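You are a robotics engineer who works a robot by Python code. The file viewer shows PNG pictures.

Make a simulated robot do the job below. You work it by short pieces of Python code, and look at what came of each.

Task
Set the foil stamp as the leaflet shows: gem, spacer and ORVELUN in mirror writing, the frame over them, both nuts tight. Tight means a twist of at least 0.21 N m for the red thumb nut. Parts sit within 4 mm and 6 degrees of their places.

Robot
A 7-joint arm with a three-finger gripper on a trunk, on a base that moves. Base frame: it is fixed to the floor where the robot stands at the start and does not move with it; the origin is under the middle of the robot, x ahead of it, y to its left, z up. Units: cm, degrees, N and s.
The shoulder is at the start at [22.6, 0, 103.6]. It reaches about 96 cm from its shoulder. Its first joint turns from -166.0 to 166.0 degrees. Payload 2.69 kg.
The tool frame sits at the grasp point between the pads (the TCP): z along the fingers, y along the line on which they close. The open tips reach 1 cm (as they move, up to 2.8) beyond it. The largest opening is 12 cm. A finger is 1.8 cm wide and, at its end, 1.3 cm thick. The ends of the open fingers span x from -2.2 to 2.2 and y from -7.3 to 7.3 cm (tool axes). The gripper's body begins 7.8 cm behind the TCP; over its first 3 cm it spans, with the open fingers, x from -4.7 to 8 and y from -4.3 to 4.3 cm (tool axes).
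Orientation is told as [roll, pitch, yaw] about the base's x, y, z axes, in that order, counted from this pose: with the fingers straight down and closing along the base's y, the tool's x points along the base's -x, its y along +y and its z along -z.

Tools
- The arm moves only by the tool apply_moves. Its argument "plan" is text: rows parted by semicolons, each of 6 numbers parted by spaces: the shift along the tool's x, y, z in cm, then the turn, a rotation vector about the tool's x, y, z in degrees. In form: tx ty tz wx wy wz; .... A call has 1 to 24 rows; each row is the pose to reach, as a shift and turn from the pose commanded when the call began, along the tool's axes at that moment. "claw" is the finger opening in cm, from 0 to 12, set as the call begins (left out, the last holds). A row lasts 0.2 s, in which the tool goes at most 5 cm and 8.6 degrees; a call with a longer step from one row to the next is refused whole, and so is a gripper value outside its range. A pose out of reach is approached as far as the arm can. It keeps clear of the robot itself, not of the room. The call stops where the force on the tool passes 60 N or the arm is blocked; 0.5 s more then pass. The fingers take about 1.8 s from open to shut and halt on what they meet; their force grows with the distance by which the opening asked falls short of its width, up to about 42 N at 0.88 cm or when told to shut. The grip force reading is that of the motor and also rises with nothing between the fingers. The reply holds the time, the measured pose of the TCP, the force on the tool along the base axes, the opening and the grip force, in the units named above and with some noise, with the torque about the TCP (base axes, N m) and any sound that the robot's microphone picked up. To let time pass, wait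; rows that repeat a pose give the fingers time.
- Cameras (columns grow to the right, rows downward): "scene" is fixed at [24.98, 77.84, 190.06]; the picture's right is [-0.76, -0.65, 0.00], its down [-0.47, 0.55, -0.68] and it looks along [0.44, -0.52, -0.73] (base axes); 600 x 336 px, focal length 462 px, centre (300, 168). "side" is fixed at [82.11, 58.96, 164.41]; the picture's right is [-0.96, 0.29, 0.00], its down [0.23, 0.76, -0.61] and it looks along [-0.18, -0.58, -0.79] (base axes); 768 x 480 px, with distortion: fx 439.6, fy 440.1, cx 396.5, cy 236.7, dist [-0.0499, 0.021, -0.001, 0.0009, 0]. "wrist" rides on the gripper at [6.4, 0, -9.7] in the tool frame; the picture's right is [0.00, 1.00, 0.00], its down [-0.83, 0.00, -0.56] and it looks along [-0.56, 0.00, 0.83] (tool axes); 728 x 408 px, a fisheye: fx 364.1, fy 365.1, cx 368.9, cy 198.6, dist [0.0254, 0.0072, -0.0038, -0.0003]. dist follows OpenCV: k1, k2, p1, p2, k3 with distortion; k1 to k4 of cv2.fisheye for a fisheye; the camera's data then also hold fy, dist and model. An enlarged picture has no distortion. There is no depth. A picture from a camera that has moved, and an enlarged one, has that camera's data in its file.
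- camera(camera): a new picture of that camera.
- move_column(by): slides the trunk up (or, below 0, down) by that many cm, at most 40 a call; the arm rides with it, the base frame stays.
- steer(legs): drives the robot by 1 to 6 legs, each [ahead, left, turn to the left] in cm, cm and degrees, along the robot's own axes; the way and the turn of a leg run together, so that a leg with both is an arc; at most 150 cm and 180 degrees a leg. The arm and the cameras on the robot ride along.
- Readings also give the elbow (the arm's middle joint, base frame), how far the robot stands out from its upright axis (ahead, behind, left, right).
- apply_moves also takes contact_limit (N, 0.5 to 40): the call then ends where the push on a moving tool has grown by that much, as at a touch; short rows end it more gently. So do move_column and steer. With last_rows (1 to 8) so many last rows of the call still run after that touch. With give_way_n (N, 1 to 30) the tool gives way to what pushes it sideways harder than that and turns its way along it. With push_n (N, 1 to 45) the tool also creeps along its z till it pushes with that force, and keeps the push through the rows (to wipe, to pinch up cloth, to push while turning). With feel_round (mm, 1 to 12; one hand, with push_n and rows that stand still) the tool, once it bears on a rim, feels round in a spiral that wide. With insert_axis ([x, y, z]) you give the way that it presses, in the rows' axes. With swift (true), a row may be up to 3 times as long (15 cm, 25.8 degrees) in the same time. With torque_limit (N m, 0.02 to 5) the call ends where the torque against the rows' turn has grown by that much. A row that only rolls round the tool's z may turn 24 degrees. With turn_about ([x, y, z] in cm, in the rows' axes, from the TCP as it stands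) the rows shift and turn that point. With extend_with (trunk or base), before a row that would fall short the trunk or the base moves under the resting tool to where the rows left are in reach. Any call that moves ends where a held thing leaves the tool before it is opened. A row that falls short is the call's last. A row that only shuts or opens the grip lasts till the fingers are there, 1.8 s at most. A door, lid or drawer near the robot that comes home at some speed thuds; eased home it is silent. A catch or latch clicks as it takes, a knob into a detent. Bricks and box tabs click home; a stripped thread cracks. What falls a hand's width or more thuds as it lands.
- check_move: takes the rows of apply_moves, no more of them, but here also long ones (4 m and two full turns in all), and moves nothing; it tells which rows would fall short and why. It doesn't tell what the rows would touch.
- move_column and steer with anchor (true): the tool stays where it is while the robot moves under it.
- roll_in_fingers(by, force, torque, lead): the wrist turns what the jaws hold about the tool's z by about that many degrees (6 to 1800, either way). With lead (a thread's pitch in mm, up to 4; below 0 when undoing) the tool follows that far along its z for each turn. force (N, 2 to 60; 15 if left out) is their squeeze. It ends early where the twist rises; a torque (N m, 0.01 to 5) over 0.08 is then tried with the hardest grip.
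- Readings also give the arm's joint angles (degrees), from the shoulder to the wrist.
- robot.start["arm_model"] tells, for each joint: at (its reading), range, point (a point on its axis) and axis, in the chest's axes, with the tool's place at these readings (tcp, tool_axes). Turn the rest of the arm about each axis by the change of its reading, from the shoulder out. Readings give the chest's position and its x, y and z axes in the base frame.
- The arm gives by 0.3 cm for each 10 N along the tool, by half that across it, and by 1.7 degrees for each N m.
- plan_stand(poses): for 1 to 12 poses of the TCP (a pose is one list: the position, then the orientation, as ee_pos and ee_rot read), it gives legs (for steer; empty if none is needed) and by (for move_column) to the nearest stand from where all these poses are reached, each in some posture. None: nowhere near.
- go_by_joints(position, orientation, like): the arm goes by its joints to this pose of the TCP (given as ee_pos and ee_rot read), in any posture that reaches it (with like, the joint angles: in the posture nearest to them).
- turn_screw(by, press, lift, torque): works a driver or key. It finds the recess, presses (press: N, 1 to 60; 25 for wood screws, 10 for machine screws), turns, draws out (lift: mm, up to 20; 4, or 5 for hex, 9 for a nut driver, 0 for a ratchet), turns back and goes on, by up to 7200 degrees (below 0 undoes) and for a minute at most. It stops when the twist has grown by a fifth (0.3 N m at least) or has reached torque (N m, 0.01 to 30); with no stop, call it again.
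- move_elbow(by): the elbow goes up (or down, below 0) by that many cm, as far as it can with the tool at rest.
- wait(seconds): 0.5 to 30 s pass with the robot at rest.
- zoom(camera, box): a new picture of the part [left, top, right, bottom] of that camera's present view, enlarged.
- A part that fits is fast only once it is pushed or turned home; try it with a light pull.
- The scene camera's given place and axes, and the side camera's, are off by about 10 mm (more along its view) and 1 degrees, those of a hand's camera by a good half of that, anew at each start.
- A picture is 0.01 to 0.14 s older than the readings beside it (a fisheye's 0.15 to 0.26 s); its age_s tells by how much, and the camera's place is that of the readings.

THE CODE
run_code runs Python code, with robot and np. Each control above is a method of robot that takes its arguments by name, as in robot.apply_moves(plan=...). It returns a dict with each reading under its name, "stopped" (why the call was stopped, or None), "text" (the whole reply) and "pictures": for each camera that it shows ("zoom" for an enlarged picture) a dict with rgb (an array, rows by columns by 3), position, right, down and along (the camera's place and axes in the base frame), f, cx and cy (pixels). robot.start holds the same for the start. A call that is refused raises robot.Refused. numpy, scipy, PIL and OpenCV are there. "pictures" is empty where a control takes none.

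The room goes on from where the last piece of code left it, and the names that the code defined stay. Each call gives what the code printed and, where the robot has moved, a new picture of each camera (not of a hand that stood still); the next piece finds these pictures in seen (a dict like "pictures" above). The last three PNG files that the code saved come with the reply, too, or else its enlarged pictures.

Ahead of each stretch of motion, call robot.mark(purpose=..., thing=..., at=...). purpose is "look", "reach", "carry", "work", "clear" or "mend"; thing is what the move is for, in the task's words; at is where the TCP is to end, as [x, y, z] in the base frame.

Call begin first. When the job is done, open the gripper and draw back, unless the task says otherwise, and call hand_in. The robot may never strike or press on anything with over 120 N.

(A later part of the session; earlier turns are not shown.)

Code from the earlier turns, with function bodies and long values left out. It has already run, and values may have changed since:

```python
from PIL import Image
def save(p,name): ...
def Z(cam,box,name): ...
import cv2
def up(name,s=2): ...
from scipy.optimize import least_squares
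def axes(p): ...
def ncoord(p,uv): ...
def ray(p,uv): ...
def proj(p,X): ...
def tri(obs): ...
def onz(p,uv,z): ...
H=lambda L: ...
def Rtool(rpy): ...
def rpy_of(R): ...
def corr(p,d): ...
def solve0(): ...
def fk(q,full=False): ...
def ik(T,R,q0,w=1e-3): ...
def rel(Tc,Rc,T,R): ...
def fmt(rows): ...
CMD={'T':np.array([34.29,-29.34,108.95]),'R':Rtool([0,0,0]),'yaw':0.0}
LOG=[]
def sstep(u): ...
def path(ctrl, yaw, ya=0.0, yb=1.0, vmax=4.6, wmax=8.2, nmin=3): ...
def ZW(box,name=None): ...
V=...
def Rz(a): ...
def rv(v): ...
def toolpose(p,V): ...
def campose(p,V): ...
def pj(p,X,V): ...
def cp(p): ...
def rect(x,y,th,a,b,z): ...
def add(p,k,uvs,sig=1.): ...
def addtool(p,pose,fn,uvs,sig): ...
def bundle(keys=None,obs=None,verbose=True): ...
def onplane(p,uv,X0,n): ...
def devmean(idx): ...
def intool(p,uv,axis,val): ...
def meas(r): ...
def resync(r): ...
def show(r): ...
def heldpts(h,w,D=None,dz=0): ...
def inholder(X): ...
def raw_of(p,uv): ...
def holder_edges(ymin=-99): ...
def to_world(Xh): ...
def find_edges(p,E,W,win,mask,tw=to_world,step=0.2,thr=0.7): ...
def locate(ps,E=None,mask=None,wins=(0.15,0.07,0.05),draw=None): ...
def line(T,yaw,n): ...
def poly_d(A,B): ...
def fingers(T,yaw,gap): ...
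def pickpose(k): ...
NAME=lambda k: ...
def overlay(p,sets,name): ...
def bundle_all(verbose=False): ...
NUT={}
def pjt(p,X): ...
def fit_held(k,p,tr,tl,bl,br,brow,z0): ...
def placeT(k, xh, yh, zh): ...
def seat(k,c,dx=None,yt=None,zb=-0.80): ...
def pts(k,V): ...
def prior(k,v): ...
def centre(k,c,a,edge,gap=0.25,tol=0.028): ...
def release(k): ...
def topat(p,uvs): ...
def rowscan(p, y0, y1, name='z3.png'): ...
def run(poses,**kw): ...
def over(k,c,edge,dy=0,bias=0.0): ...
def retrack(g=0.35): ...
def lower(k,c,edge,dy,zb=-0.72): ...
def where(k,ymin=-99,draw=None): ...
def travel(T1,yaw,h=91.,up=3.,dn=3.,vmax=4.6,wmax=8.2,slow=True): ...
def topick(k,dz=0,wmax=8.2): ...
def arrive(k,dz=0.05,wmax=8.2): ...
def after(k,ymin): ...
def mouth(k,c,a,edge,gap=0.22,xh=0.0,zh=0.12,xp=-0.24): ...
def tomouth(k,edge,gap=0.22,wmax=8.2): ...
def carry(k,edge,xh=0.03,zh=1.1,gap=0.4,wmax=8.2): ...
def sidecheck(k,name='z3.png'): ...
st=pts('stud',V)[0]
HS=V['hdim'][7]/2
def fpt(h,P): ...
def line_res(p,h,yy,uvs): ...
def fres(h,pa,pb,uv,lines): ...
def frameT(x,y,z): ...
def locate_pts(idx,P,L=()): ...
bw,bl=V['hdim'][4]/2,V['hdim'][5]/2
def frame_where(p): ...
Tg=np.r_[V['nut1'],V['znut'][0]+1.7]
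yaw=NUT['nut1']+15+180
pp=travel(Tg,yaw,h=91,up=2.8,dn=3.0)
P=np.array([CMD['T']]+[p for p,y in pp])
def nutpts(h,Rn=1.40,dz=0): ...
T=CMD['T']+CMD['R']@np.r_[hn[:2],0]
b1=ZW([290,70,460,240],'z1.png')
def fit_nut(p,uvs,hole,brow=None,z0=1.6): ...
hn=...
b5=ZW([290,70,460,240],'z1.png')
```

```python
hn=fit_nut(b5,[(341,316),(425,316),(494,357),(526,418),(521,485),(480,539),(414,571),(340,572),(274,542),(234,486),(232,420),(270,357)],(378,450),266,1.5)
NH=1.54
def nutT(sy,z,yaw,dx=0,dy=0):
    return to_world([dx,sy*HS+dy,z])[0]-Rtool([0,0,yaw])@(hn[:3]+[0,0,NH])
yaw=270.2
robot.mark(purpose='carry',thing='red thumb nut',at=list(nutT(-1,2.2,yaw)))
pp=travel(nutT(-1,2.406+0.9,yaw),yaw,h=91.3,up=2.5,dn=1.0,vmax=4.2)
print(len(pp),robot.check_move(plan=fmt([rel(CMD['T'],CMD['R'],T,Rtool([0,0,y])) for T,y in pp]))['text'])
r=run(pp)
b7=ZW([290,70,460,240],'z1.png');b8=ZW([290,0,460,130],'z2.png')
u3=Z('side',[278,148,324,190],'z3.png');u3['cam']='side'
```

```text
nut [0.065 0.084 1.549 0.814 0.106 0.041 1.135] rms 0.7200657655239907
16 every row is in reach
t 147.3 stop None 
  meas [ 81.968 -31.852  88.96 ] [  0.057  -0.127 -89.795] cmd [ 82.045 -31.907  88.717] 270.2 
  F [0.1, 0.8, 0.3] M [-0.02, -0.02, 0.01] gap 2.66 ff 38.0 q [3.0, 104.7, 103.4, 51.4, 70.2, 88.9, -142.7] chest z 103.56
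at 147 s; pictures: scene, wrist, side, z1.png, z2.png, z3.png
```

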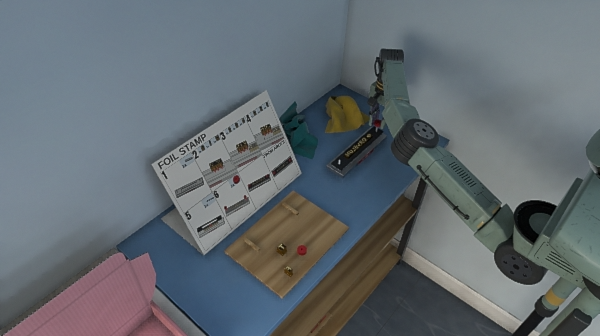

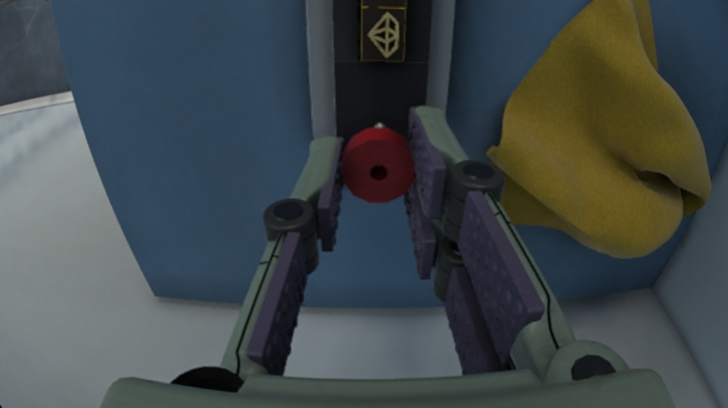

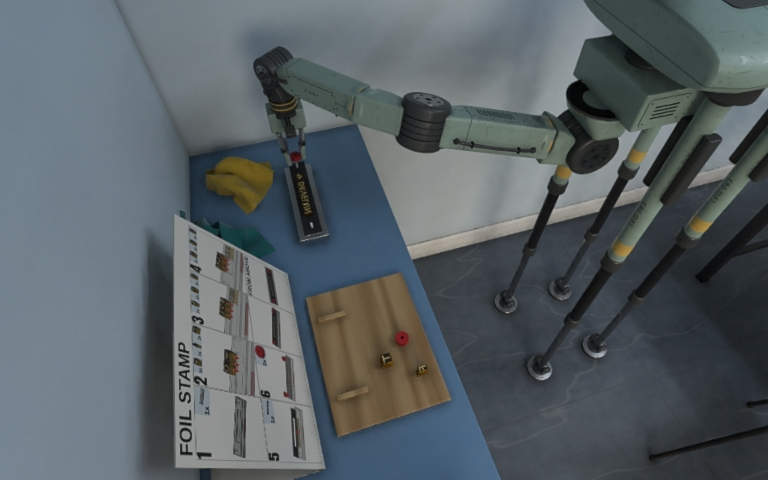

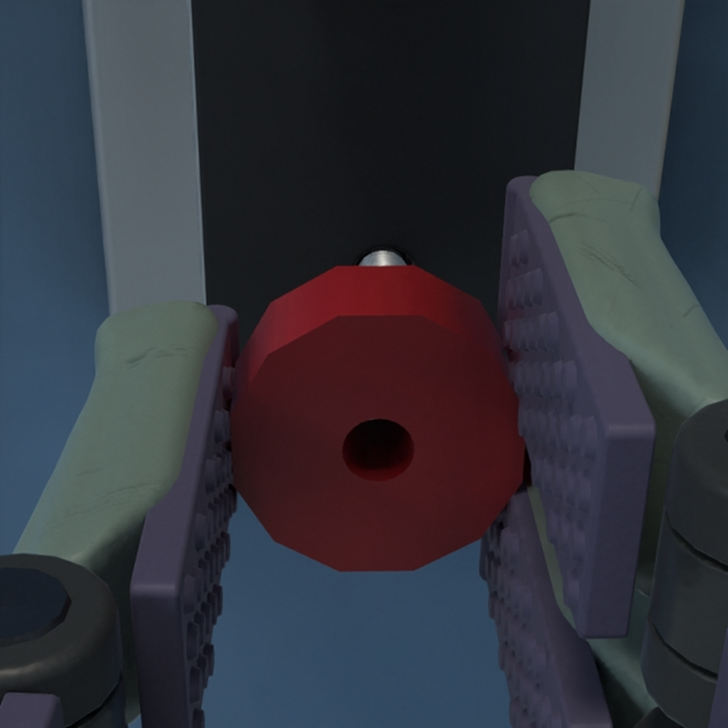

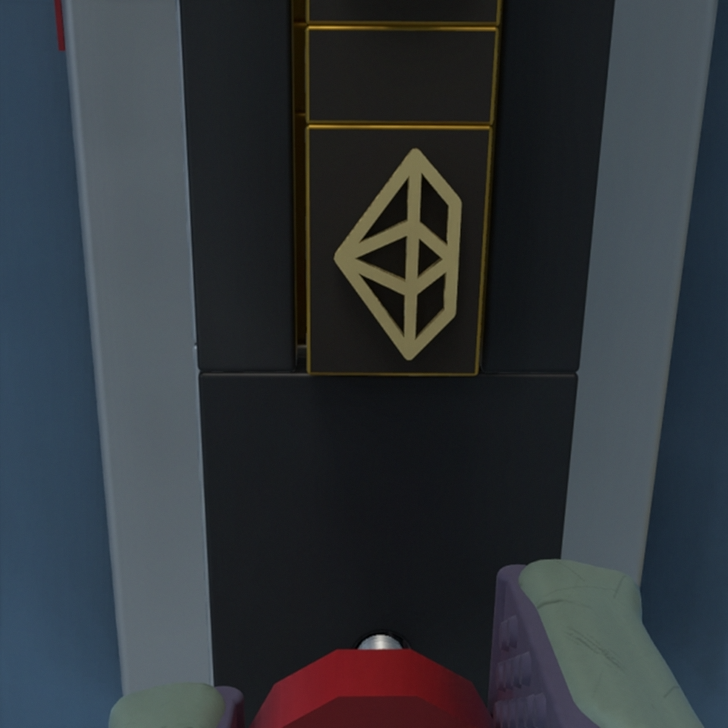

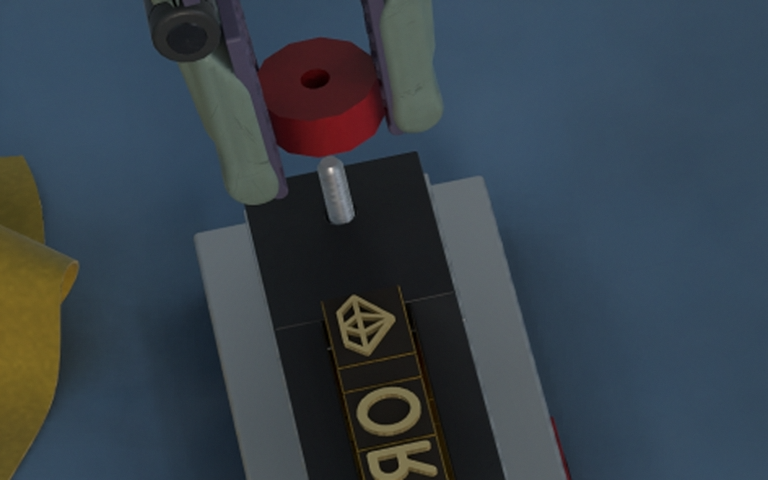

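```python
def locate_nut(idx,P,L,S,sy):
    key='dev%d'%idx;m=devmean(idx);ref={'idx':idx,'T':LOG[idx-1][0],'yaw':LOG[idx-1][1]}
    def res(x):
        W=dict(V);W[key]=x;r_=[(x-m-[-.05,-.03,-.12,0,0,0])/[.1,.1,.08,.15,.12,.2]]
        for p,X,uv,ax in P: r_.append(((pj(p,to_world(X),W)-uv)*ax).ravel()/1.5)
        for p,A,B,uvs in L:
            q=pj(p,to_world([A,B]),W);t=q[1]-q[0];t/=np.linalg.norm(t);r_.append((np.array(uvs)-q[0])@[-t[1],t[0]]/2)
        T,R=toolpose(ref,W)
        for p,uv,Xr,uvr in S: r_.append(((pj(p,T+R@hn[:3],W)[0]-uv)-(pj(p,to_world(Xr),W)-uvr).mean(0))/1.0)
        return np.concatenate(r_)
    s=least_squares(res,m);V[key]=s.x;print('dev',s.x,'prior',m,'res',s.fun[6:].round(1))
    T,R=toolpose(ref,V);c=inholder(T+R@(hn[:3]+[0,0,NH]))[0]-[0,sy*HS,0];print('nut bottom from stud axis / plate',c,'tool axis',inholder(T+R@[0,0,2.1])[0]-[0,sy*HS,0]);return c
c=locate_nut(b8['idx'],[(b8,[[0,-HS+.29,.72],[-2.175,-7.287,0],[-.85,-7.27,1.52],[.92,-7.27,1.52],[-.85,-5,1.52],[.92,-5,1.52]],[(380,633),(194,347),(306,376),(479,376),(305,124),(495,124)],[1,1])],
  [(b8,[-bw,-5,-.82],[-bw,-10,-.82],[(65,0),(121,690)]),(b8,[bw,-5,-.82],[bw,-10,-.82],[(719,0),(643,580)])],
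  [(u3,(315,78),[[0,-HS,2.406],[bw,-bl,-.82],[-bw,-bl,-.82]],[(330,162),(194,234),(483,176)])],-1)
```

```text
dev [-0.145  0.075  0.117 -0.079  0.074  0.122] prior [-0.074  0.053  0.242 -0.127 -0.058  0.005] res [ 0.   1.4 -0.  -2.6  1.6 -1.5 -1.1 -0.8  1.5  0.5 -1.8  1.4 -0.2  1.6 -1.4 -2.   2.2  2.1]
nut bottom from stud axis / plate [-0.149  0.071  3.423] tool axis [-0.231  0.007  4.412]
at 147 s; pictures: none, as the robot has not moved
```

```python
T=CMD['T'].copy();y=CMD['yaw'];d=np.array([-c[0]*1.05,-c[1]*0.7,2.406+0.2-c[2]])
r=run([(T+d*f,y) for f in (0.4,0.8,1,1)],contact_limit=4)
b8=ZW([290,0,460,130],'z2.png')
u3=Z('side',[278,148,324,190],'z3.png');u3['cam']='side'
```

```text
t 148.3 stop None 
  meas [ 82.219 -31.887  88.033] [ -0.011  -0.211 -89.755] cmd [ 82.201 -31.957  87.9  ] 270.2 
  F [0.8, 0.3, 1.0] M [0.0, 0.02, -0.02] gap 2.66 ff 38.4 q [3.2, 103.9, 103.7, 50.9, 70.5, 88.3, -142.4] chest z 103.56
at 148 s; pictures: scene, wrist, side, z2.png, z3.png
```

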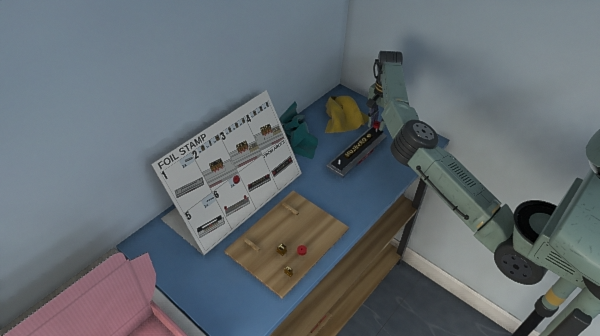

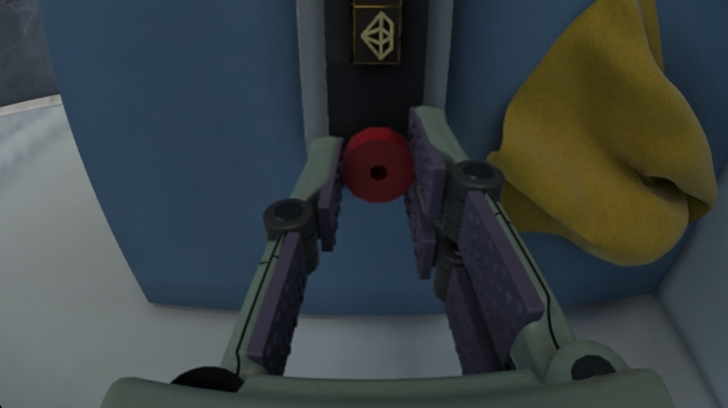

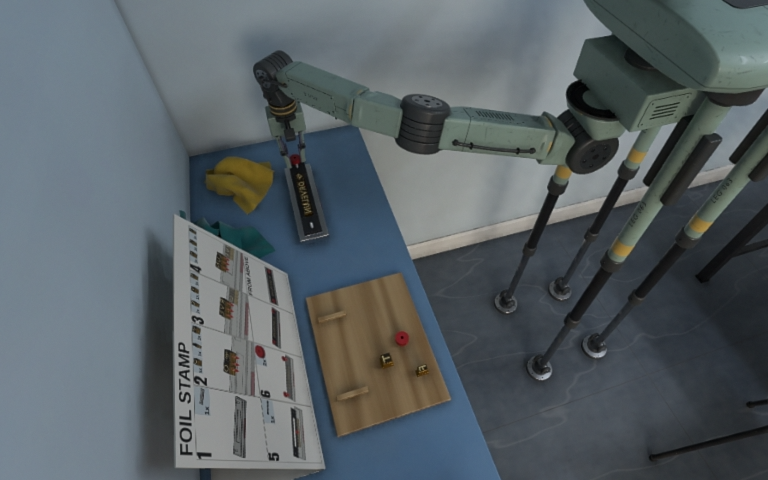

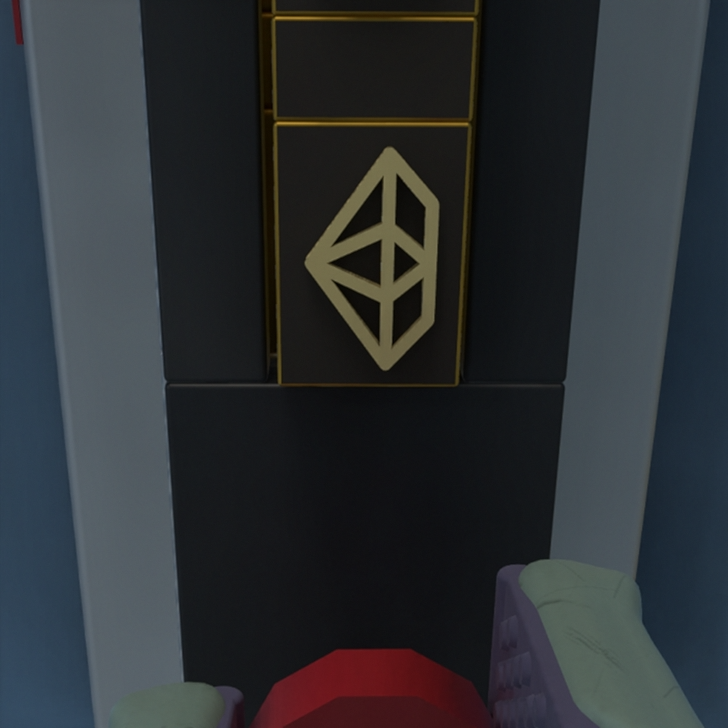

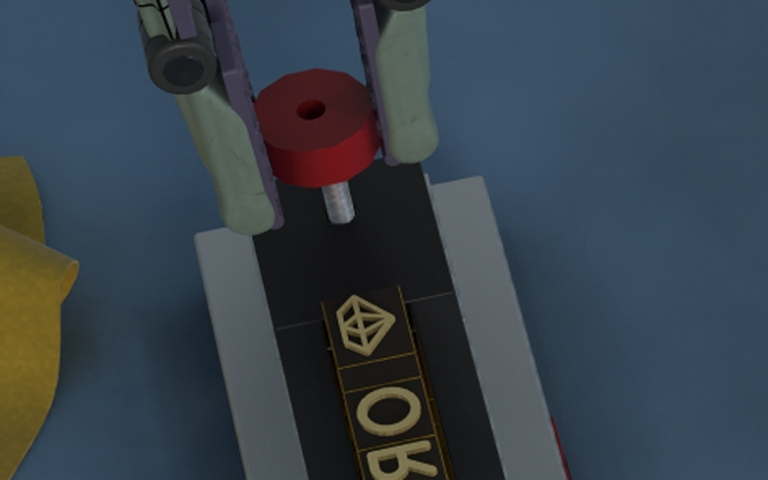

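```python
SREF=([[0,-HS,2.406],[bw,-bl,-.82],[-bw,-bl,-.82]],[(330,162),(194,234),(483,176)])
c=locate_nut(b8['idx'],[(b8,[[-.85,-7.27,1.52],[.92,-7.27,1.52],[-.85,-5,1.52],[.92,-5,1.52]],[(277,387),(460,387),(273,121),(473,121)],[1,1])],
  [(b8,[-bw,-5,-.82],[-bw,-10,-.82],[(22,0),(93,727)]),(b8,[bw,-5,-.82],[bw,-10,-.82],[(709,0),(636,580)])],
  [(u3,(311,109))+SREF],-1)
```

```text
dev [-0.027  0.035  0.011 -0.209  0.031  0.086] prior [ 0.018  0.071  0.137 -0.211  0.01   0.045] res [ 1.2 -1.2 -1.4 -0.5  0.9 -0.1 -0.8  0.8 -0.4  1.2  0.2 -1.2  0.8  1.4]
nut bottom from stud axis / plate [ 0.127 -0.026  2.5  ] tool axis [ 0.044 -0.088  3.489]
at 148 s; pictures: none, as the robot has not moved
```

```python
def track(ref,new,box,uvs,mode=cv2.MOTION_AFFINE):
    x0,y0,x1,y1=box;g=lambda p:cv2.GaussianBlur(p['rgb'][...,0].astype(np.float32),(0,0),1.0)
    t=g(ref)[y0:y1,x0:x1];im=g(new);_,sc,_,loc=cv2.minMaxLoc(cv2.matchTemplate(im,t,cv2.TM_CCOEFF_NORMED))
    M=np.array([[1,0,loc[0]],[0,1,loc[1]]],np.float32);cc,M=cv2.findTransformECC(t,im,M,mode,(3,100,1e-6),None,3)
    print('track %.3f'%cc,end=' ');return (np.array(uvs,float)-[x0,y0])@M[:,:2].T+M[:,2]
RW,RS=b8,u3
def nutwhere():
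    global b8,u3
    b8=ZW([290,0,460,130]);u3=Z('side',[278,148,324,190],'z3.png');u3['cam']='side'
    uv=track(RW,b8,(270,115,478,392),[(277,387),(460,387),(273,121),(473,121)]);us=track(RS,u3,(275,75,355,170),[(311,109)],cv2.MOTION_TRANSLATION)[0]
    return locate_nut(b8['idx'],[(b8,[[-.85,-7.27,1.52],[.92,-7.27,1.52],[-.85,-5,1.52],[.92,-5,1.52]],uv,[1,1])],[],[(u3,us)+SREF],-1)
T=CMD['T'].copy();y=CMD['yaw']
r=run([(T+[-0.12,0.02,0],y)]*2)
c=nutwhere()
```

```text
t 148.8 stop None 
  meas [ 82.084 -31.957  87.964] [ -0.078  -0.137 -89.838] cmd [ 82.081 -31.937  87.9  ] 270.2 
  F [-0.2, -0.3, -0.6] M [-0.03, 0.01, 0.0] gap 2.66 ff 38.2 q [3.2, 103.9, 103.7, 51.2, 70.5, 88.3, -142.6] chest z 103.56
track 0.999 track 0.998 dev [ 0.053  0.021  0.016 -0.151  0.009 -0.264] prior [ 0.    -0.022  0.068 -0.137  0.078 -0.038] res [ 2.5 -1.5 -0.9 -1.8  1.3  0.9 -1.4  0.7 -1.6  2.7]
nut bottom from stud axis / plate [ 0.088 -0.017  2.505] tool axis [ 0.005 -0.079  3.494]
at 149 s; pictures: scene, wrist, side, z3.png
```

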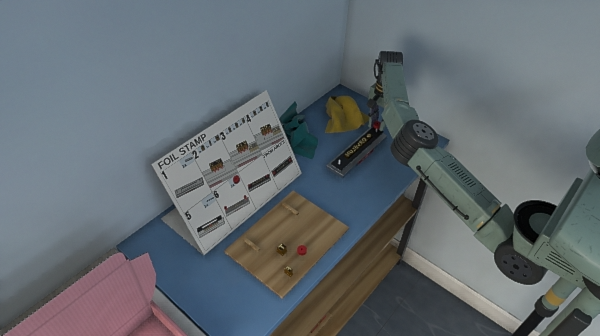

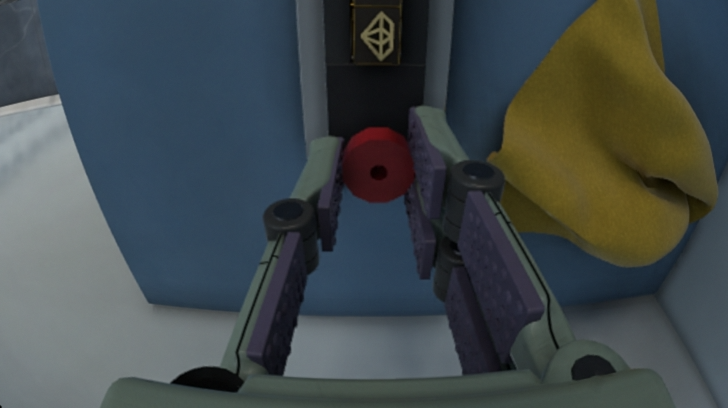

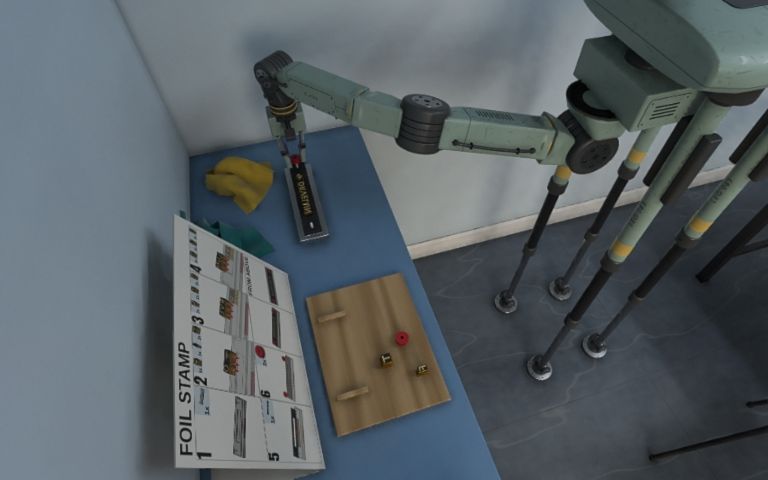

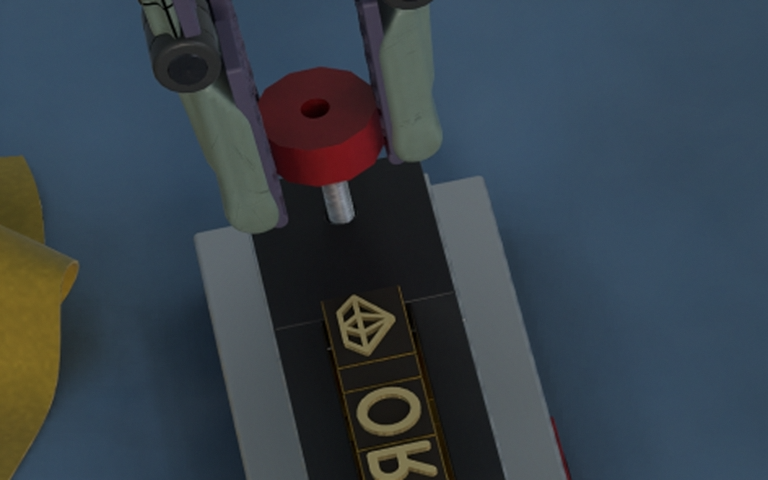

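```python
T=CMD['T'].copy();y=CMD['yaw']
r=run([(T+[-0.01,0.02,-dz],y) for dz in (0.12,0.24,0.36,0.48,0.6,0.72,0.84)],contact_limit=4)
c=nutwhere()
```

```text
t 150.7 stop None 
  meas [ 82.042 -31.861  87.2  ] [  0.057  -0.061 -89.725] cmd [ 82.071 -31.917  87.06 ] 270.2 
  F [2.2, 1.8, -0.5] M [0.01, -0.06, 0.01] gap 2.66 ff 38.0 q [2.8, 103.5, 104.0, 52.1, 70.8, 87.5, -143.1] chest z 103.56
track 0.998 track 0.997 dev [-0.074 -0.023  0.043 -0.116 -0.061  0.003] prior [-0.029  0.057  0.145 -0.061 -0.057  0.075] res [ 1.9 -1.6 -1.6 -1.3  0.9  0.5 -1.   1.1  0.1  2. ]
nut bottom from stud axis / plate [-0.044 -0.039  1.692] tool axis [-0.129 -0.102  2.681]
at 151 s; pictures: scene, wrist, side, z3.png
```

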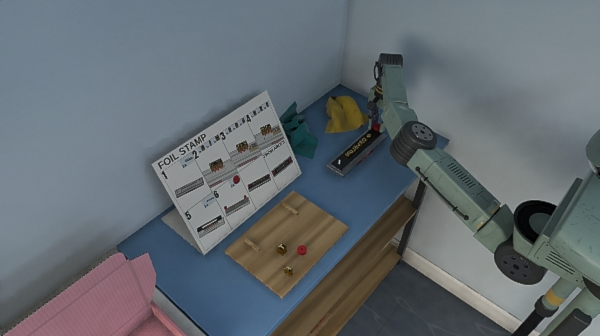

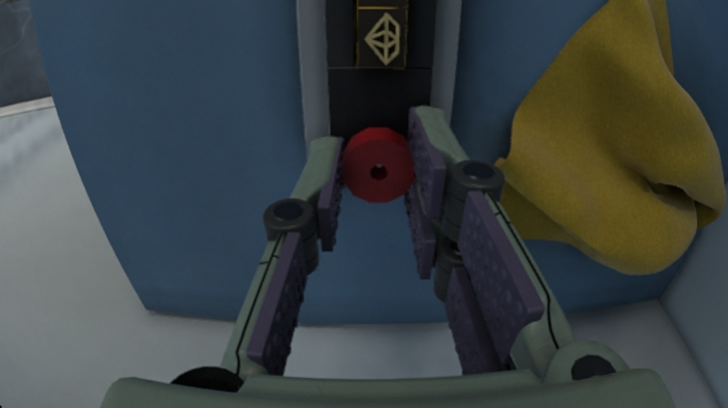

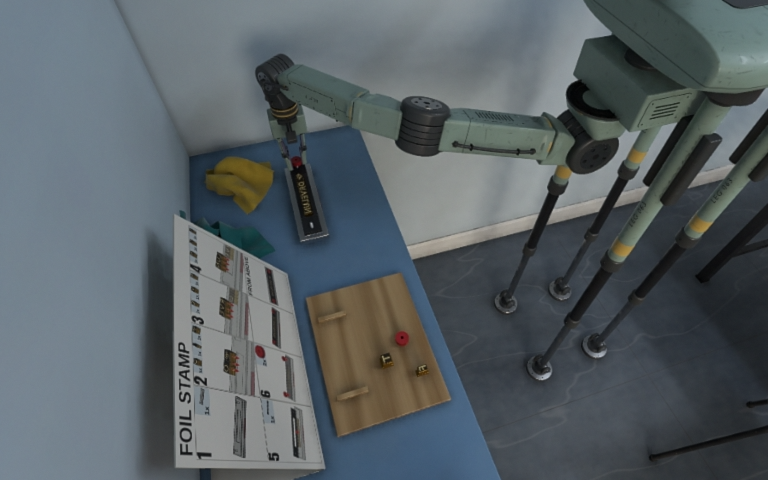

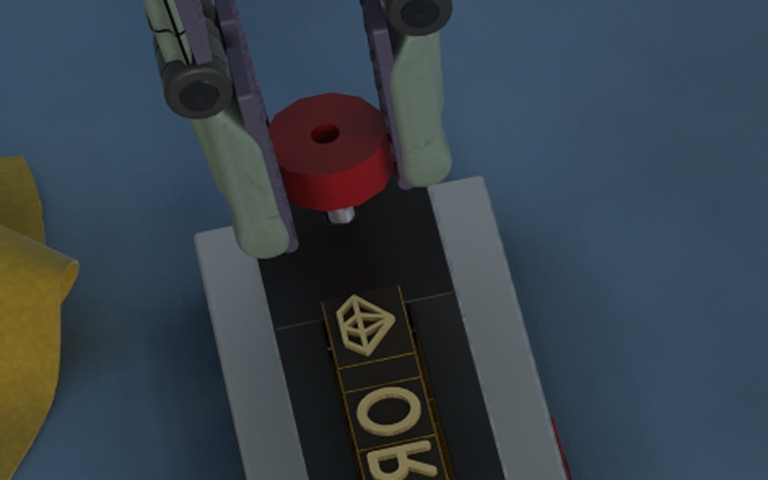

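```python
T=CMD['T'].copy();y=CMD['yaw']
r=run([(T+[0.08,0.06,-dz],y) for dz in (0.1,0.2,0.3,0.4,0.5,0.6,0.7,0.8,0.9,1.0)],contact_limit=4)
c=nutwhere()
b7=ZW([290,70,460,240],'z1.png')
```

```text
t 152.4 stop stopped in row 6: the force on the tool changed by as much as was asked; the commanded pose now lies on the row's line, as far along as the tool got 
  meas [ 82.074 -31.885  86.638] [ -0.     -0.194 -89.906] cmd [ 82.151 -31.857  86.568] 270.2 
  F [1.0, -0.8, 0.6] M [-0.05, -0.06, -0.04] gap 2.66 ff 38.2 q [2.8, 103.0, 104.1, 52.2, 71.0, 87.0, -143.0] chest z 103.56
track 0.996 track 0.972 dev [-0.115 -0.051  0.012 -0.275 -0.018 -0.224] prior [-0.082 -0.036  0.069 -0.194 -0.    -0.106] res [ 2.9 -2.  -1.5 -2.2  0.9  1.2 -1.3  1.  -1.   3.4]
nut bottom from stud axis / plate [-0.008 -0.016  1.169] tool axis [-0.092 -0.076  2.158]
at 152 s; pictures: scene, wrist, side, z3.png, z1.png
```

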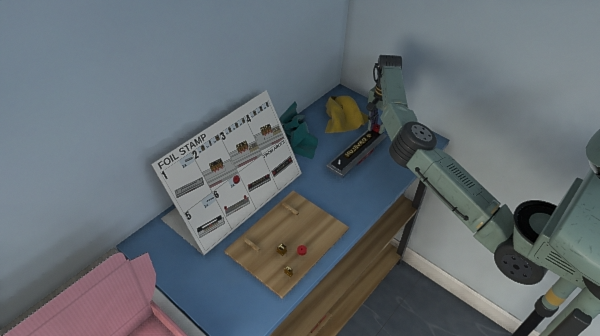

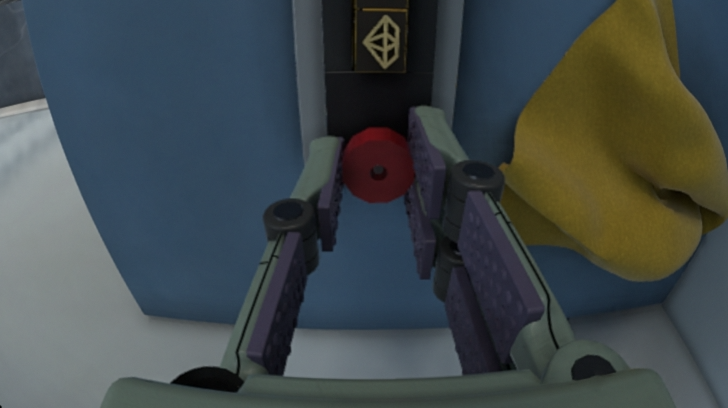

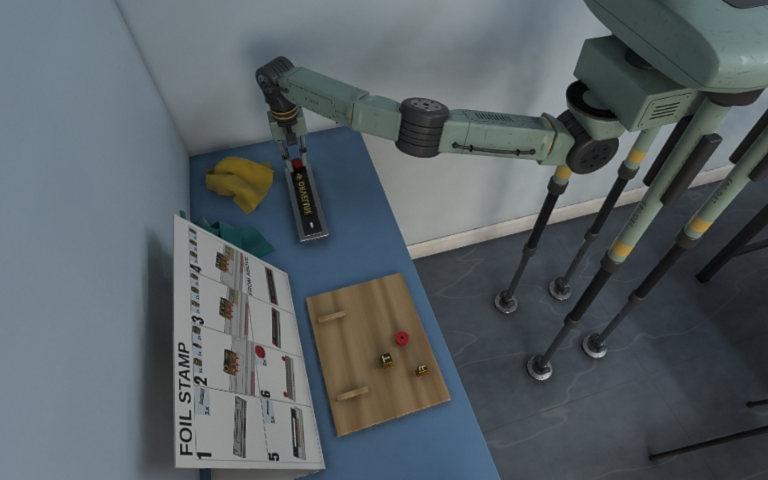

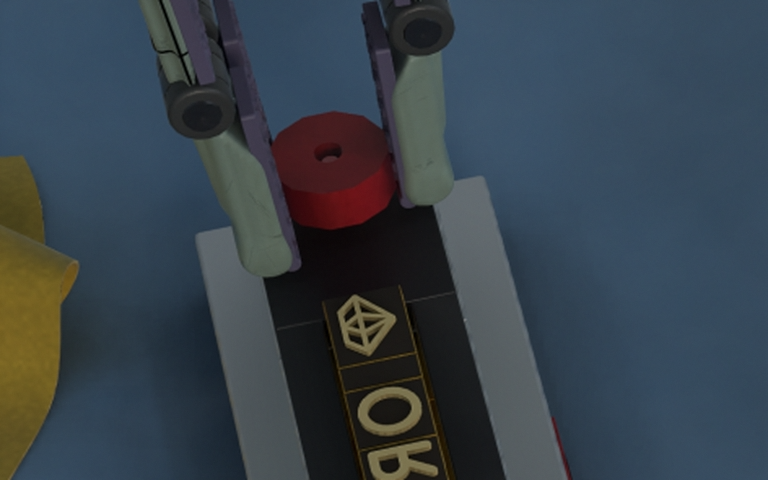

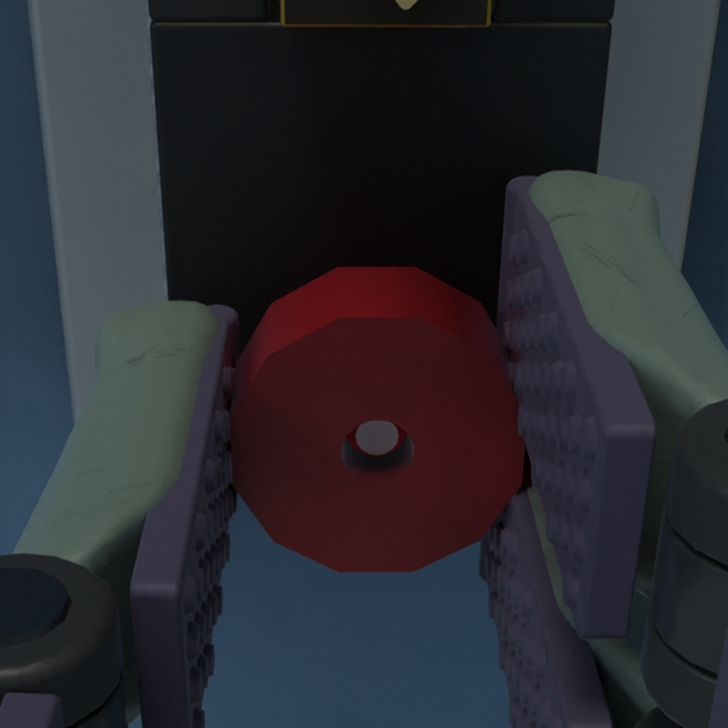

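```python
def roll(**kw):
    r=robot.roll_in_fingers(**kw);resync(r)
    LOG.append((CMD['T'].copy(),CMD['yaw'],{k:v for k,v in r.items() if k!='pictures'}));show(r);return r
robot.mark(purpose='work',thing='red thumb nut',at=list(CMD['T']-[0,0,0.45]))
r=roll(by=360,force=15,torque=0.3,lead=1.2)
print(r['text'].split('chest axes')[1])
b7=ZW([290,70,460,240],'z1.png')
u3=Z('side',[278,148,324,190],'z3.png');u3['cam']='side'
```

```text
t 170.9 stop None 
  meas [ 82.253 -31.792  86.844] [-0.018 -0.109 90.22 ] cmd [ 82.253 -31.792  86.844] 90.22 
  F [-0.9, 0.1, -0.1] M [-0.02, -0.03, 0.01] gap 8.9 ff 0.1 q [2.4, 98.7, 94.8, 51.3, 80.3, 91.8, 36.3] chest z 103.56
    mean force : [0.03, 0.15, 0.14]
    fingers rolled : 360.0
    strokes : 3
: [[1.0, 0.0, 0.0], [0.0, 1.0, 0.0], [0.0, 0.0, 1.0]]
fingers rolled: 360.0
strokes: 3
at 171 s; pictures: scene, wrist, side, z1.png, z3.png
```

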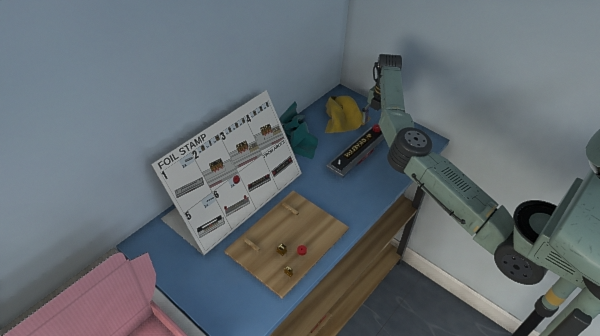

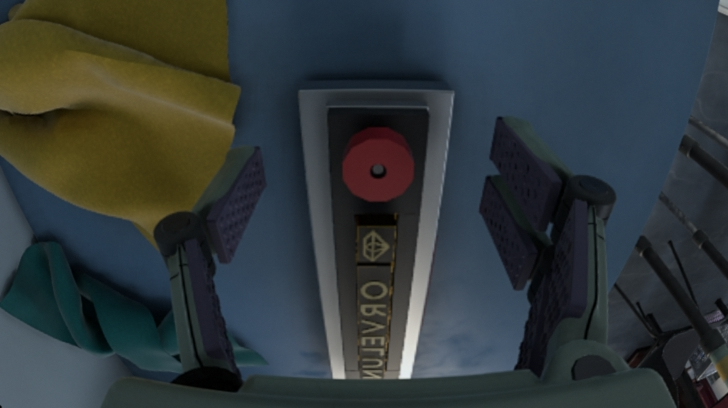

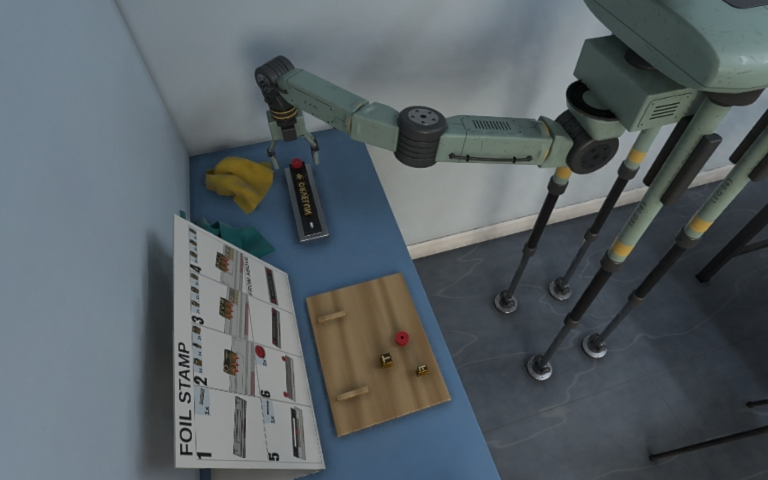

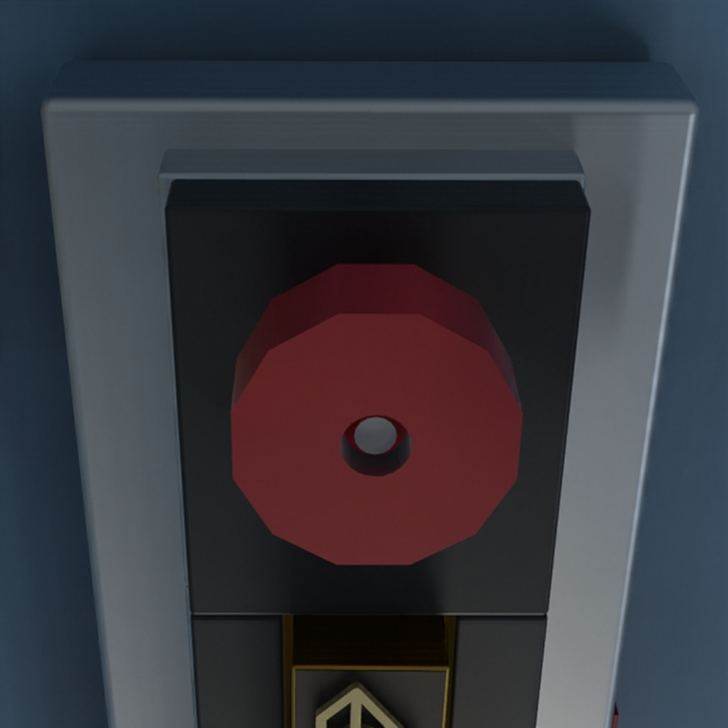

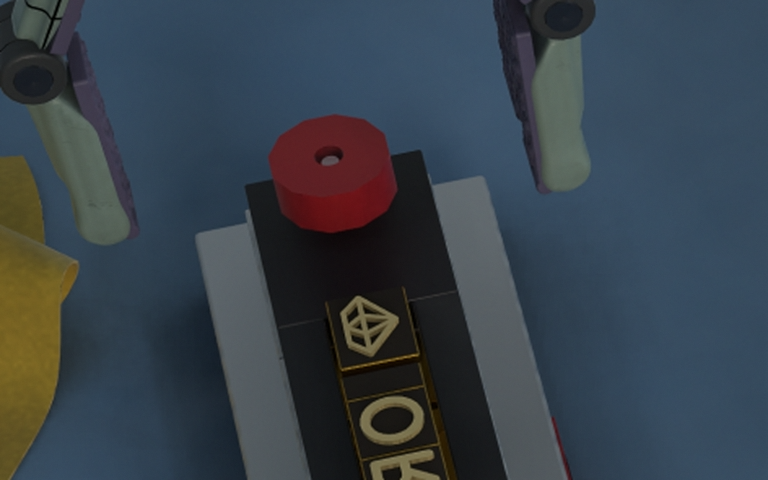

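```python
b8=ZW([300,195,450,345],'z1.png')
u5=Z('side',[280,168,336,222],'z2.png');u5['cam']='side'
Image.fromarray(np.clip(u5['rgb']*1.7,0,255).astype(np.uint8)).resize((1152,720),Image.LANCZOS).save('z2.png')
u4=Z('scene',[322,122,392,180],'z3.png');u4['cam']='scene'
Image.fromarray(np.clip(u4['rgb']*1.7,0,255).astype(np.uint8)).resize((1200,672),Image.LANCZOS).save('z3.png')
```

```text
at 171 s; pictures: z1.png, z2.png, z3.png
```

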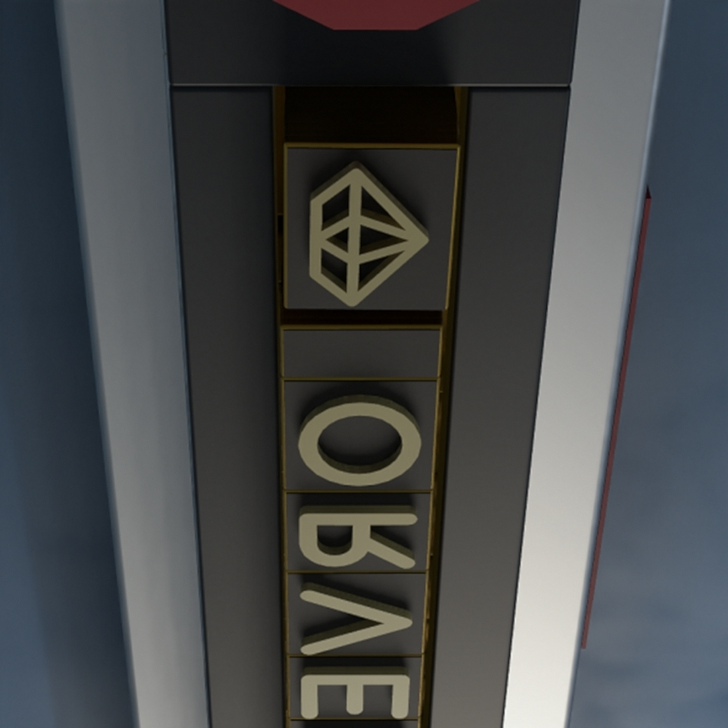

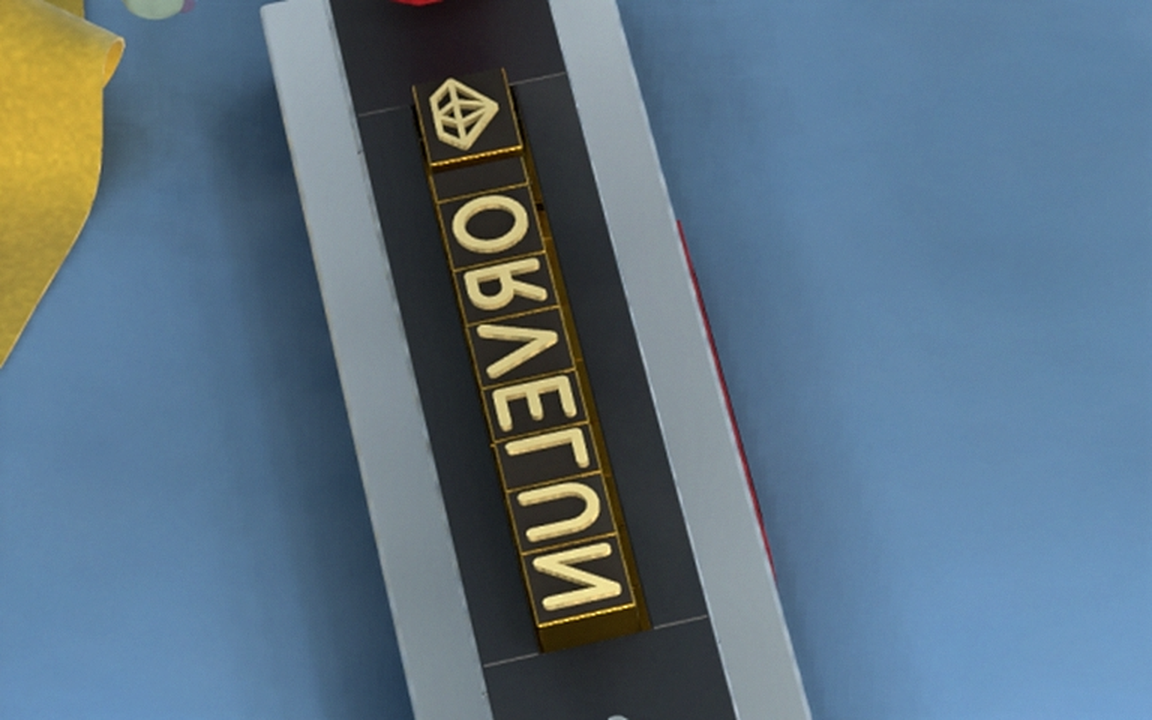

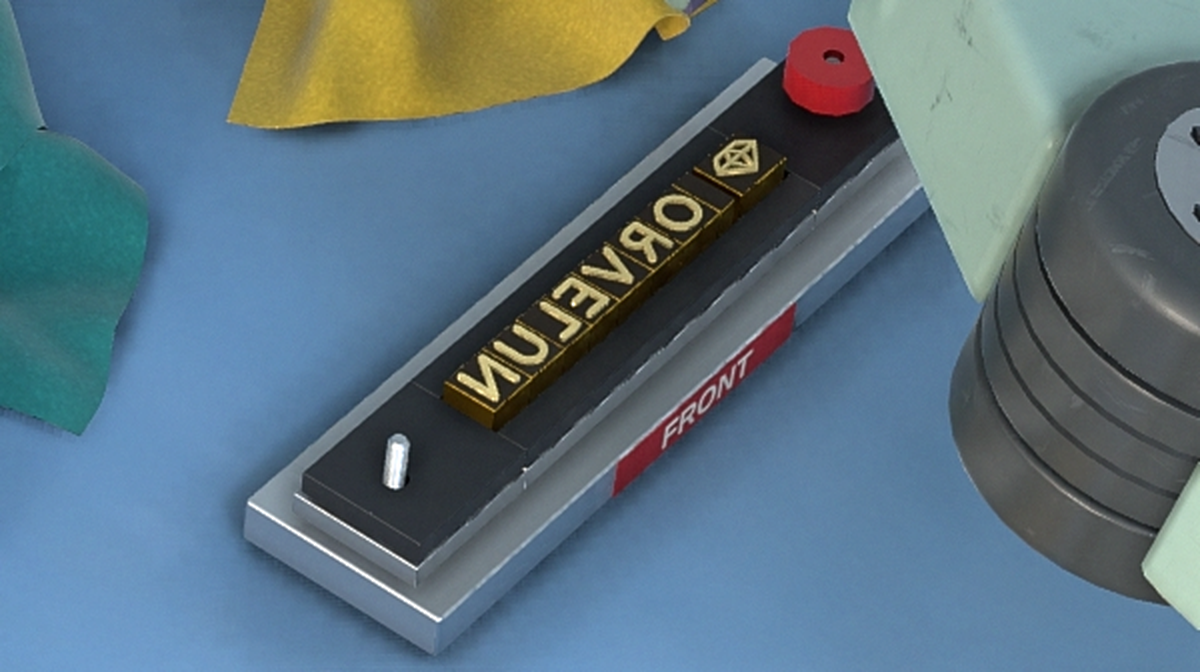

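```python
hn=fit_nut(b7,[(338,314),(420,314),(489,353),(522,414),(518,479),(477,533),(412,565),(339,565),(274,536),(234,481),(231,416),(269,354)],(376,446),264,1.7)
T=CMD['T']+CMD['R']@np.array([hn[0],hn[1]-0.03,hn[2]-1.55])
robot.mark(purpose='work',thing='red thumb nut',at=list(T))
r=run(line(T,90.2,3)+[(T,90.2)],claw=3.3)
def spin(yaw,step=24,**kw):
    d=CMD['yaw']-yaw;n=int(np.ceil(abs(d)/step-1e-6))
    r=robot.apply_moves(plan=fmt([[0,0,0,0,0,d*(i+1)/n] for i in range(n)]),**kw)
    if r['stopped']:
        y=rpy_of(meas(r)[1])[2];mid=(CMD['yaw']+yaw)/2;yaw=(y-mid+180)%360-180+mid
        if "row's line" not in r['stopped']: CMD['T']=meas(r)[0]
    CMD['yaw']=yaw;CMD['R']=Rtool([0,0,yaw])
    LOG.append((CMD['T'].copy(),CMD['yaw'],{k:v for k,v in r.items() if k!='pictures'}));show(r);return r
assert r['finger_gap']<3.5
r=spin(270.2,step=23,contact_limit=None) if False else spin(270.2,step=23)
b7=ZW([290,70,460,240],'z1.png')
u3=Z('side',[278,148,324,190],'z3.png');u3['cam']='side'
```

```text
nut [ 0.003  0.068  1.742  0.375  0.45  -0.36   1.128] rms 0.5546014065042281
t 172.0 stop None 
  meas [ 82.152 -31.75   86.699] [-0.02  -0.168 90.13 ] cmd [ 82.215 -31.795  86.653] 90.2 
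  F [0.4, 0.3, -0.3] M [0.0, -0.02, -0.01] gap 3.27 ff 0.0 q [2.2, 98.6, 94.8, 51.8, 80.4, 91.7, 36.1] chest z 103.56
t 174.1 stop None 
  meas [ 82.229 -31.768  86.65 ] [  0.175  -0.092 -89.603] cmd [ 82.215 -31.795  86.653] 270.2 
  F [-0.9, 0.6, 0.1] M [-0.02, 0.0, 0.03] gap 3.27 ff 0.1 q [2.7, 102.3, 102.7, 51.8, 72.6, 87.7, -143.2] chest z 103.56
at 174 s; pictures: scene, wrist, side, z1.png, z3.png
```

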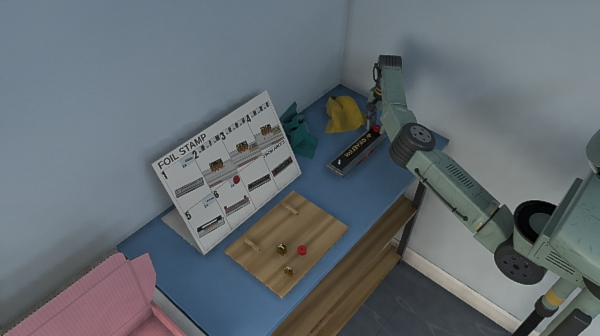

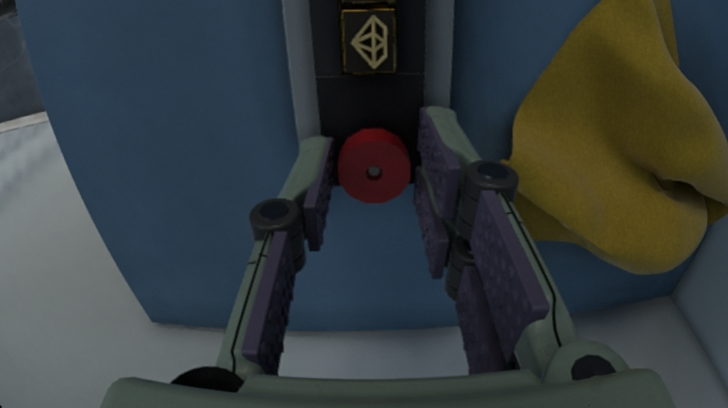

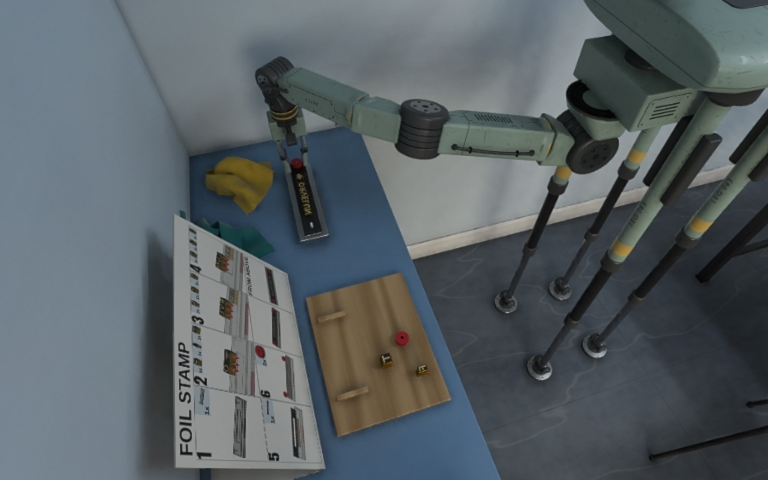

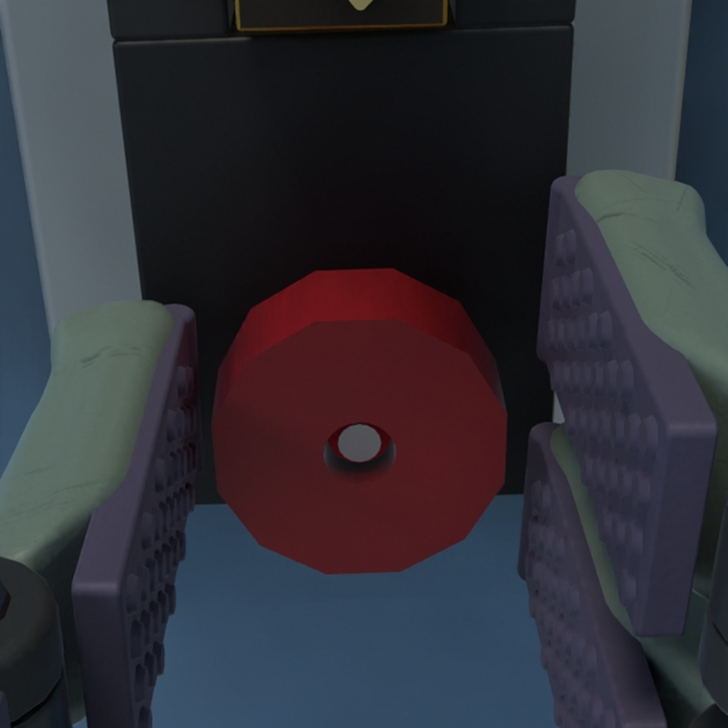

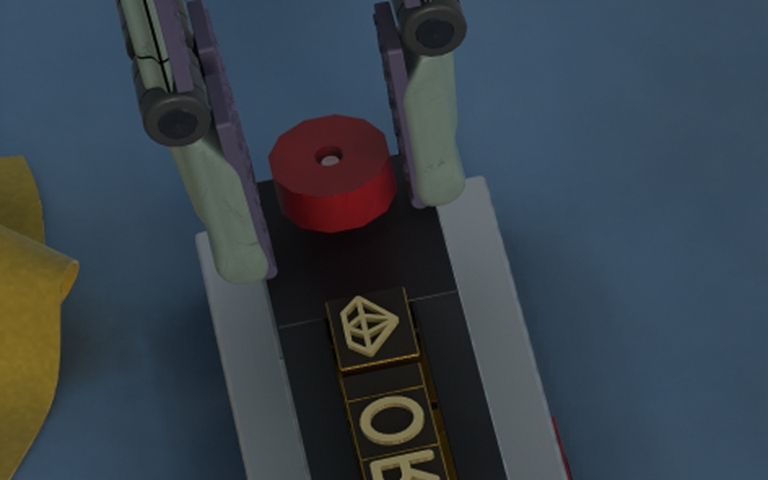

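```python
def claw(w): return run([(CMD['T'],CMD['yaw'])],claw=w)
RS2=u3
def sidenut(name='z3.png'):
    u=Z('side',[278,148,324,190],name);u['cam']='side'
    n=track(RS2,u,(290,108,372,146),[(329,156)],cv2.MOTION_TRANSLATION)[0];b=track(RS2,u,(468,160,520,260),[(485,177)],cv2.MOTION_TRANSLATION)[0];g=track(RS2,u,(335,292,405,360),[(368,325)],cv2.MOTION_TRANSLATION)[0]
    print('nut',n-(329,156),'base',b-(485,177),'gem',g-(368,325));return u
r=claw(2.3)
r=spin(75.2,step=20,torque_limit=0.12)
r=claw(3.3)
u3=sidenut();b7=ZW([290,70,460,240],'z1.png')
```

```text
t 174.6 stop None 
  meas [ 82.086 -31.842  86.561] [ -0.085  -0.045 -90.094] cmd [ 82.215 -31.795  86.653] 270.2 
  F [-4.1, 0.6, 0.3] M [0.02, 0.11, -0.04] gap 2.62 ff 10.4 q [2.7, 102.2, 102.7, 51.9, 72.5, 87.8, -142.8] chest z 103.57
    mean force : [-1.9, 0.48, -0.16]
t 177.1 stop None 
  meas [ 82.221 -31.766  86.528] [-0.002  0.011 75.049] cmd [ 82.215 -31.795  86.653] 75.2 
  F [1.5, 2.4, 0.5] M [0.07, -0.02, 0.01] gap 2.62 ff 10.0 q [2.1, 98.1, 94.1, 51.8, 81.1, 91.8, 51.2] chest z 103.55
t 177.6 stop None 
  meas [ 82.168 -31.876  86.775] [-0.063 -0.063 74.935] cmd [ 82.215 -31.795  86.653] 75.2 
  F [0.1, -1.0, -0.6] M [0.0, 0.02, 0.0] gap 3.28 ff 0.0 q [2.2, 98.3, 94.0, 51.8, 81.1, 92.0, 51.2] chest z 103.57
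    mean force : [0.72, 0.7, -1.43]
track 0.938 track 0.998 track 0.999 nut [-3.092  1.838] base [ 0.06  -0.233] gem [-0.003 -0.004]
at 178 s; pictures: scene, wrist, side, z3.png, z1.png
```

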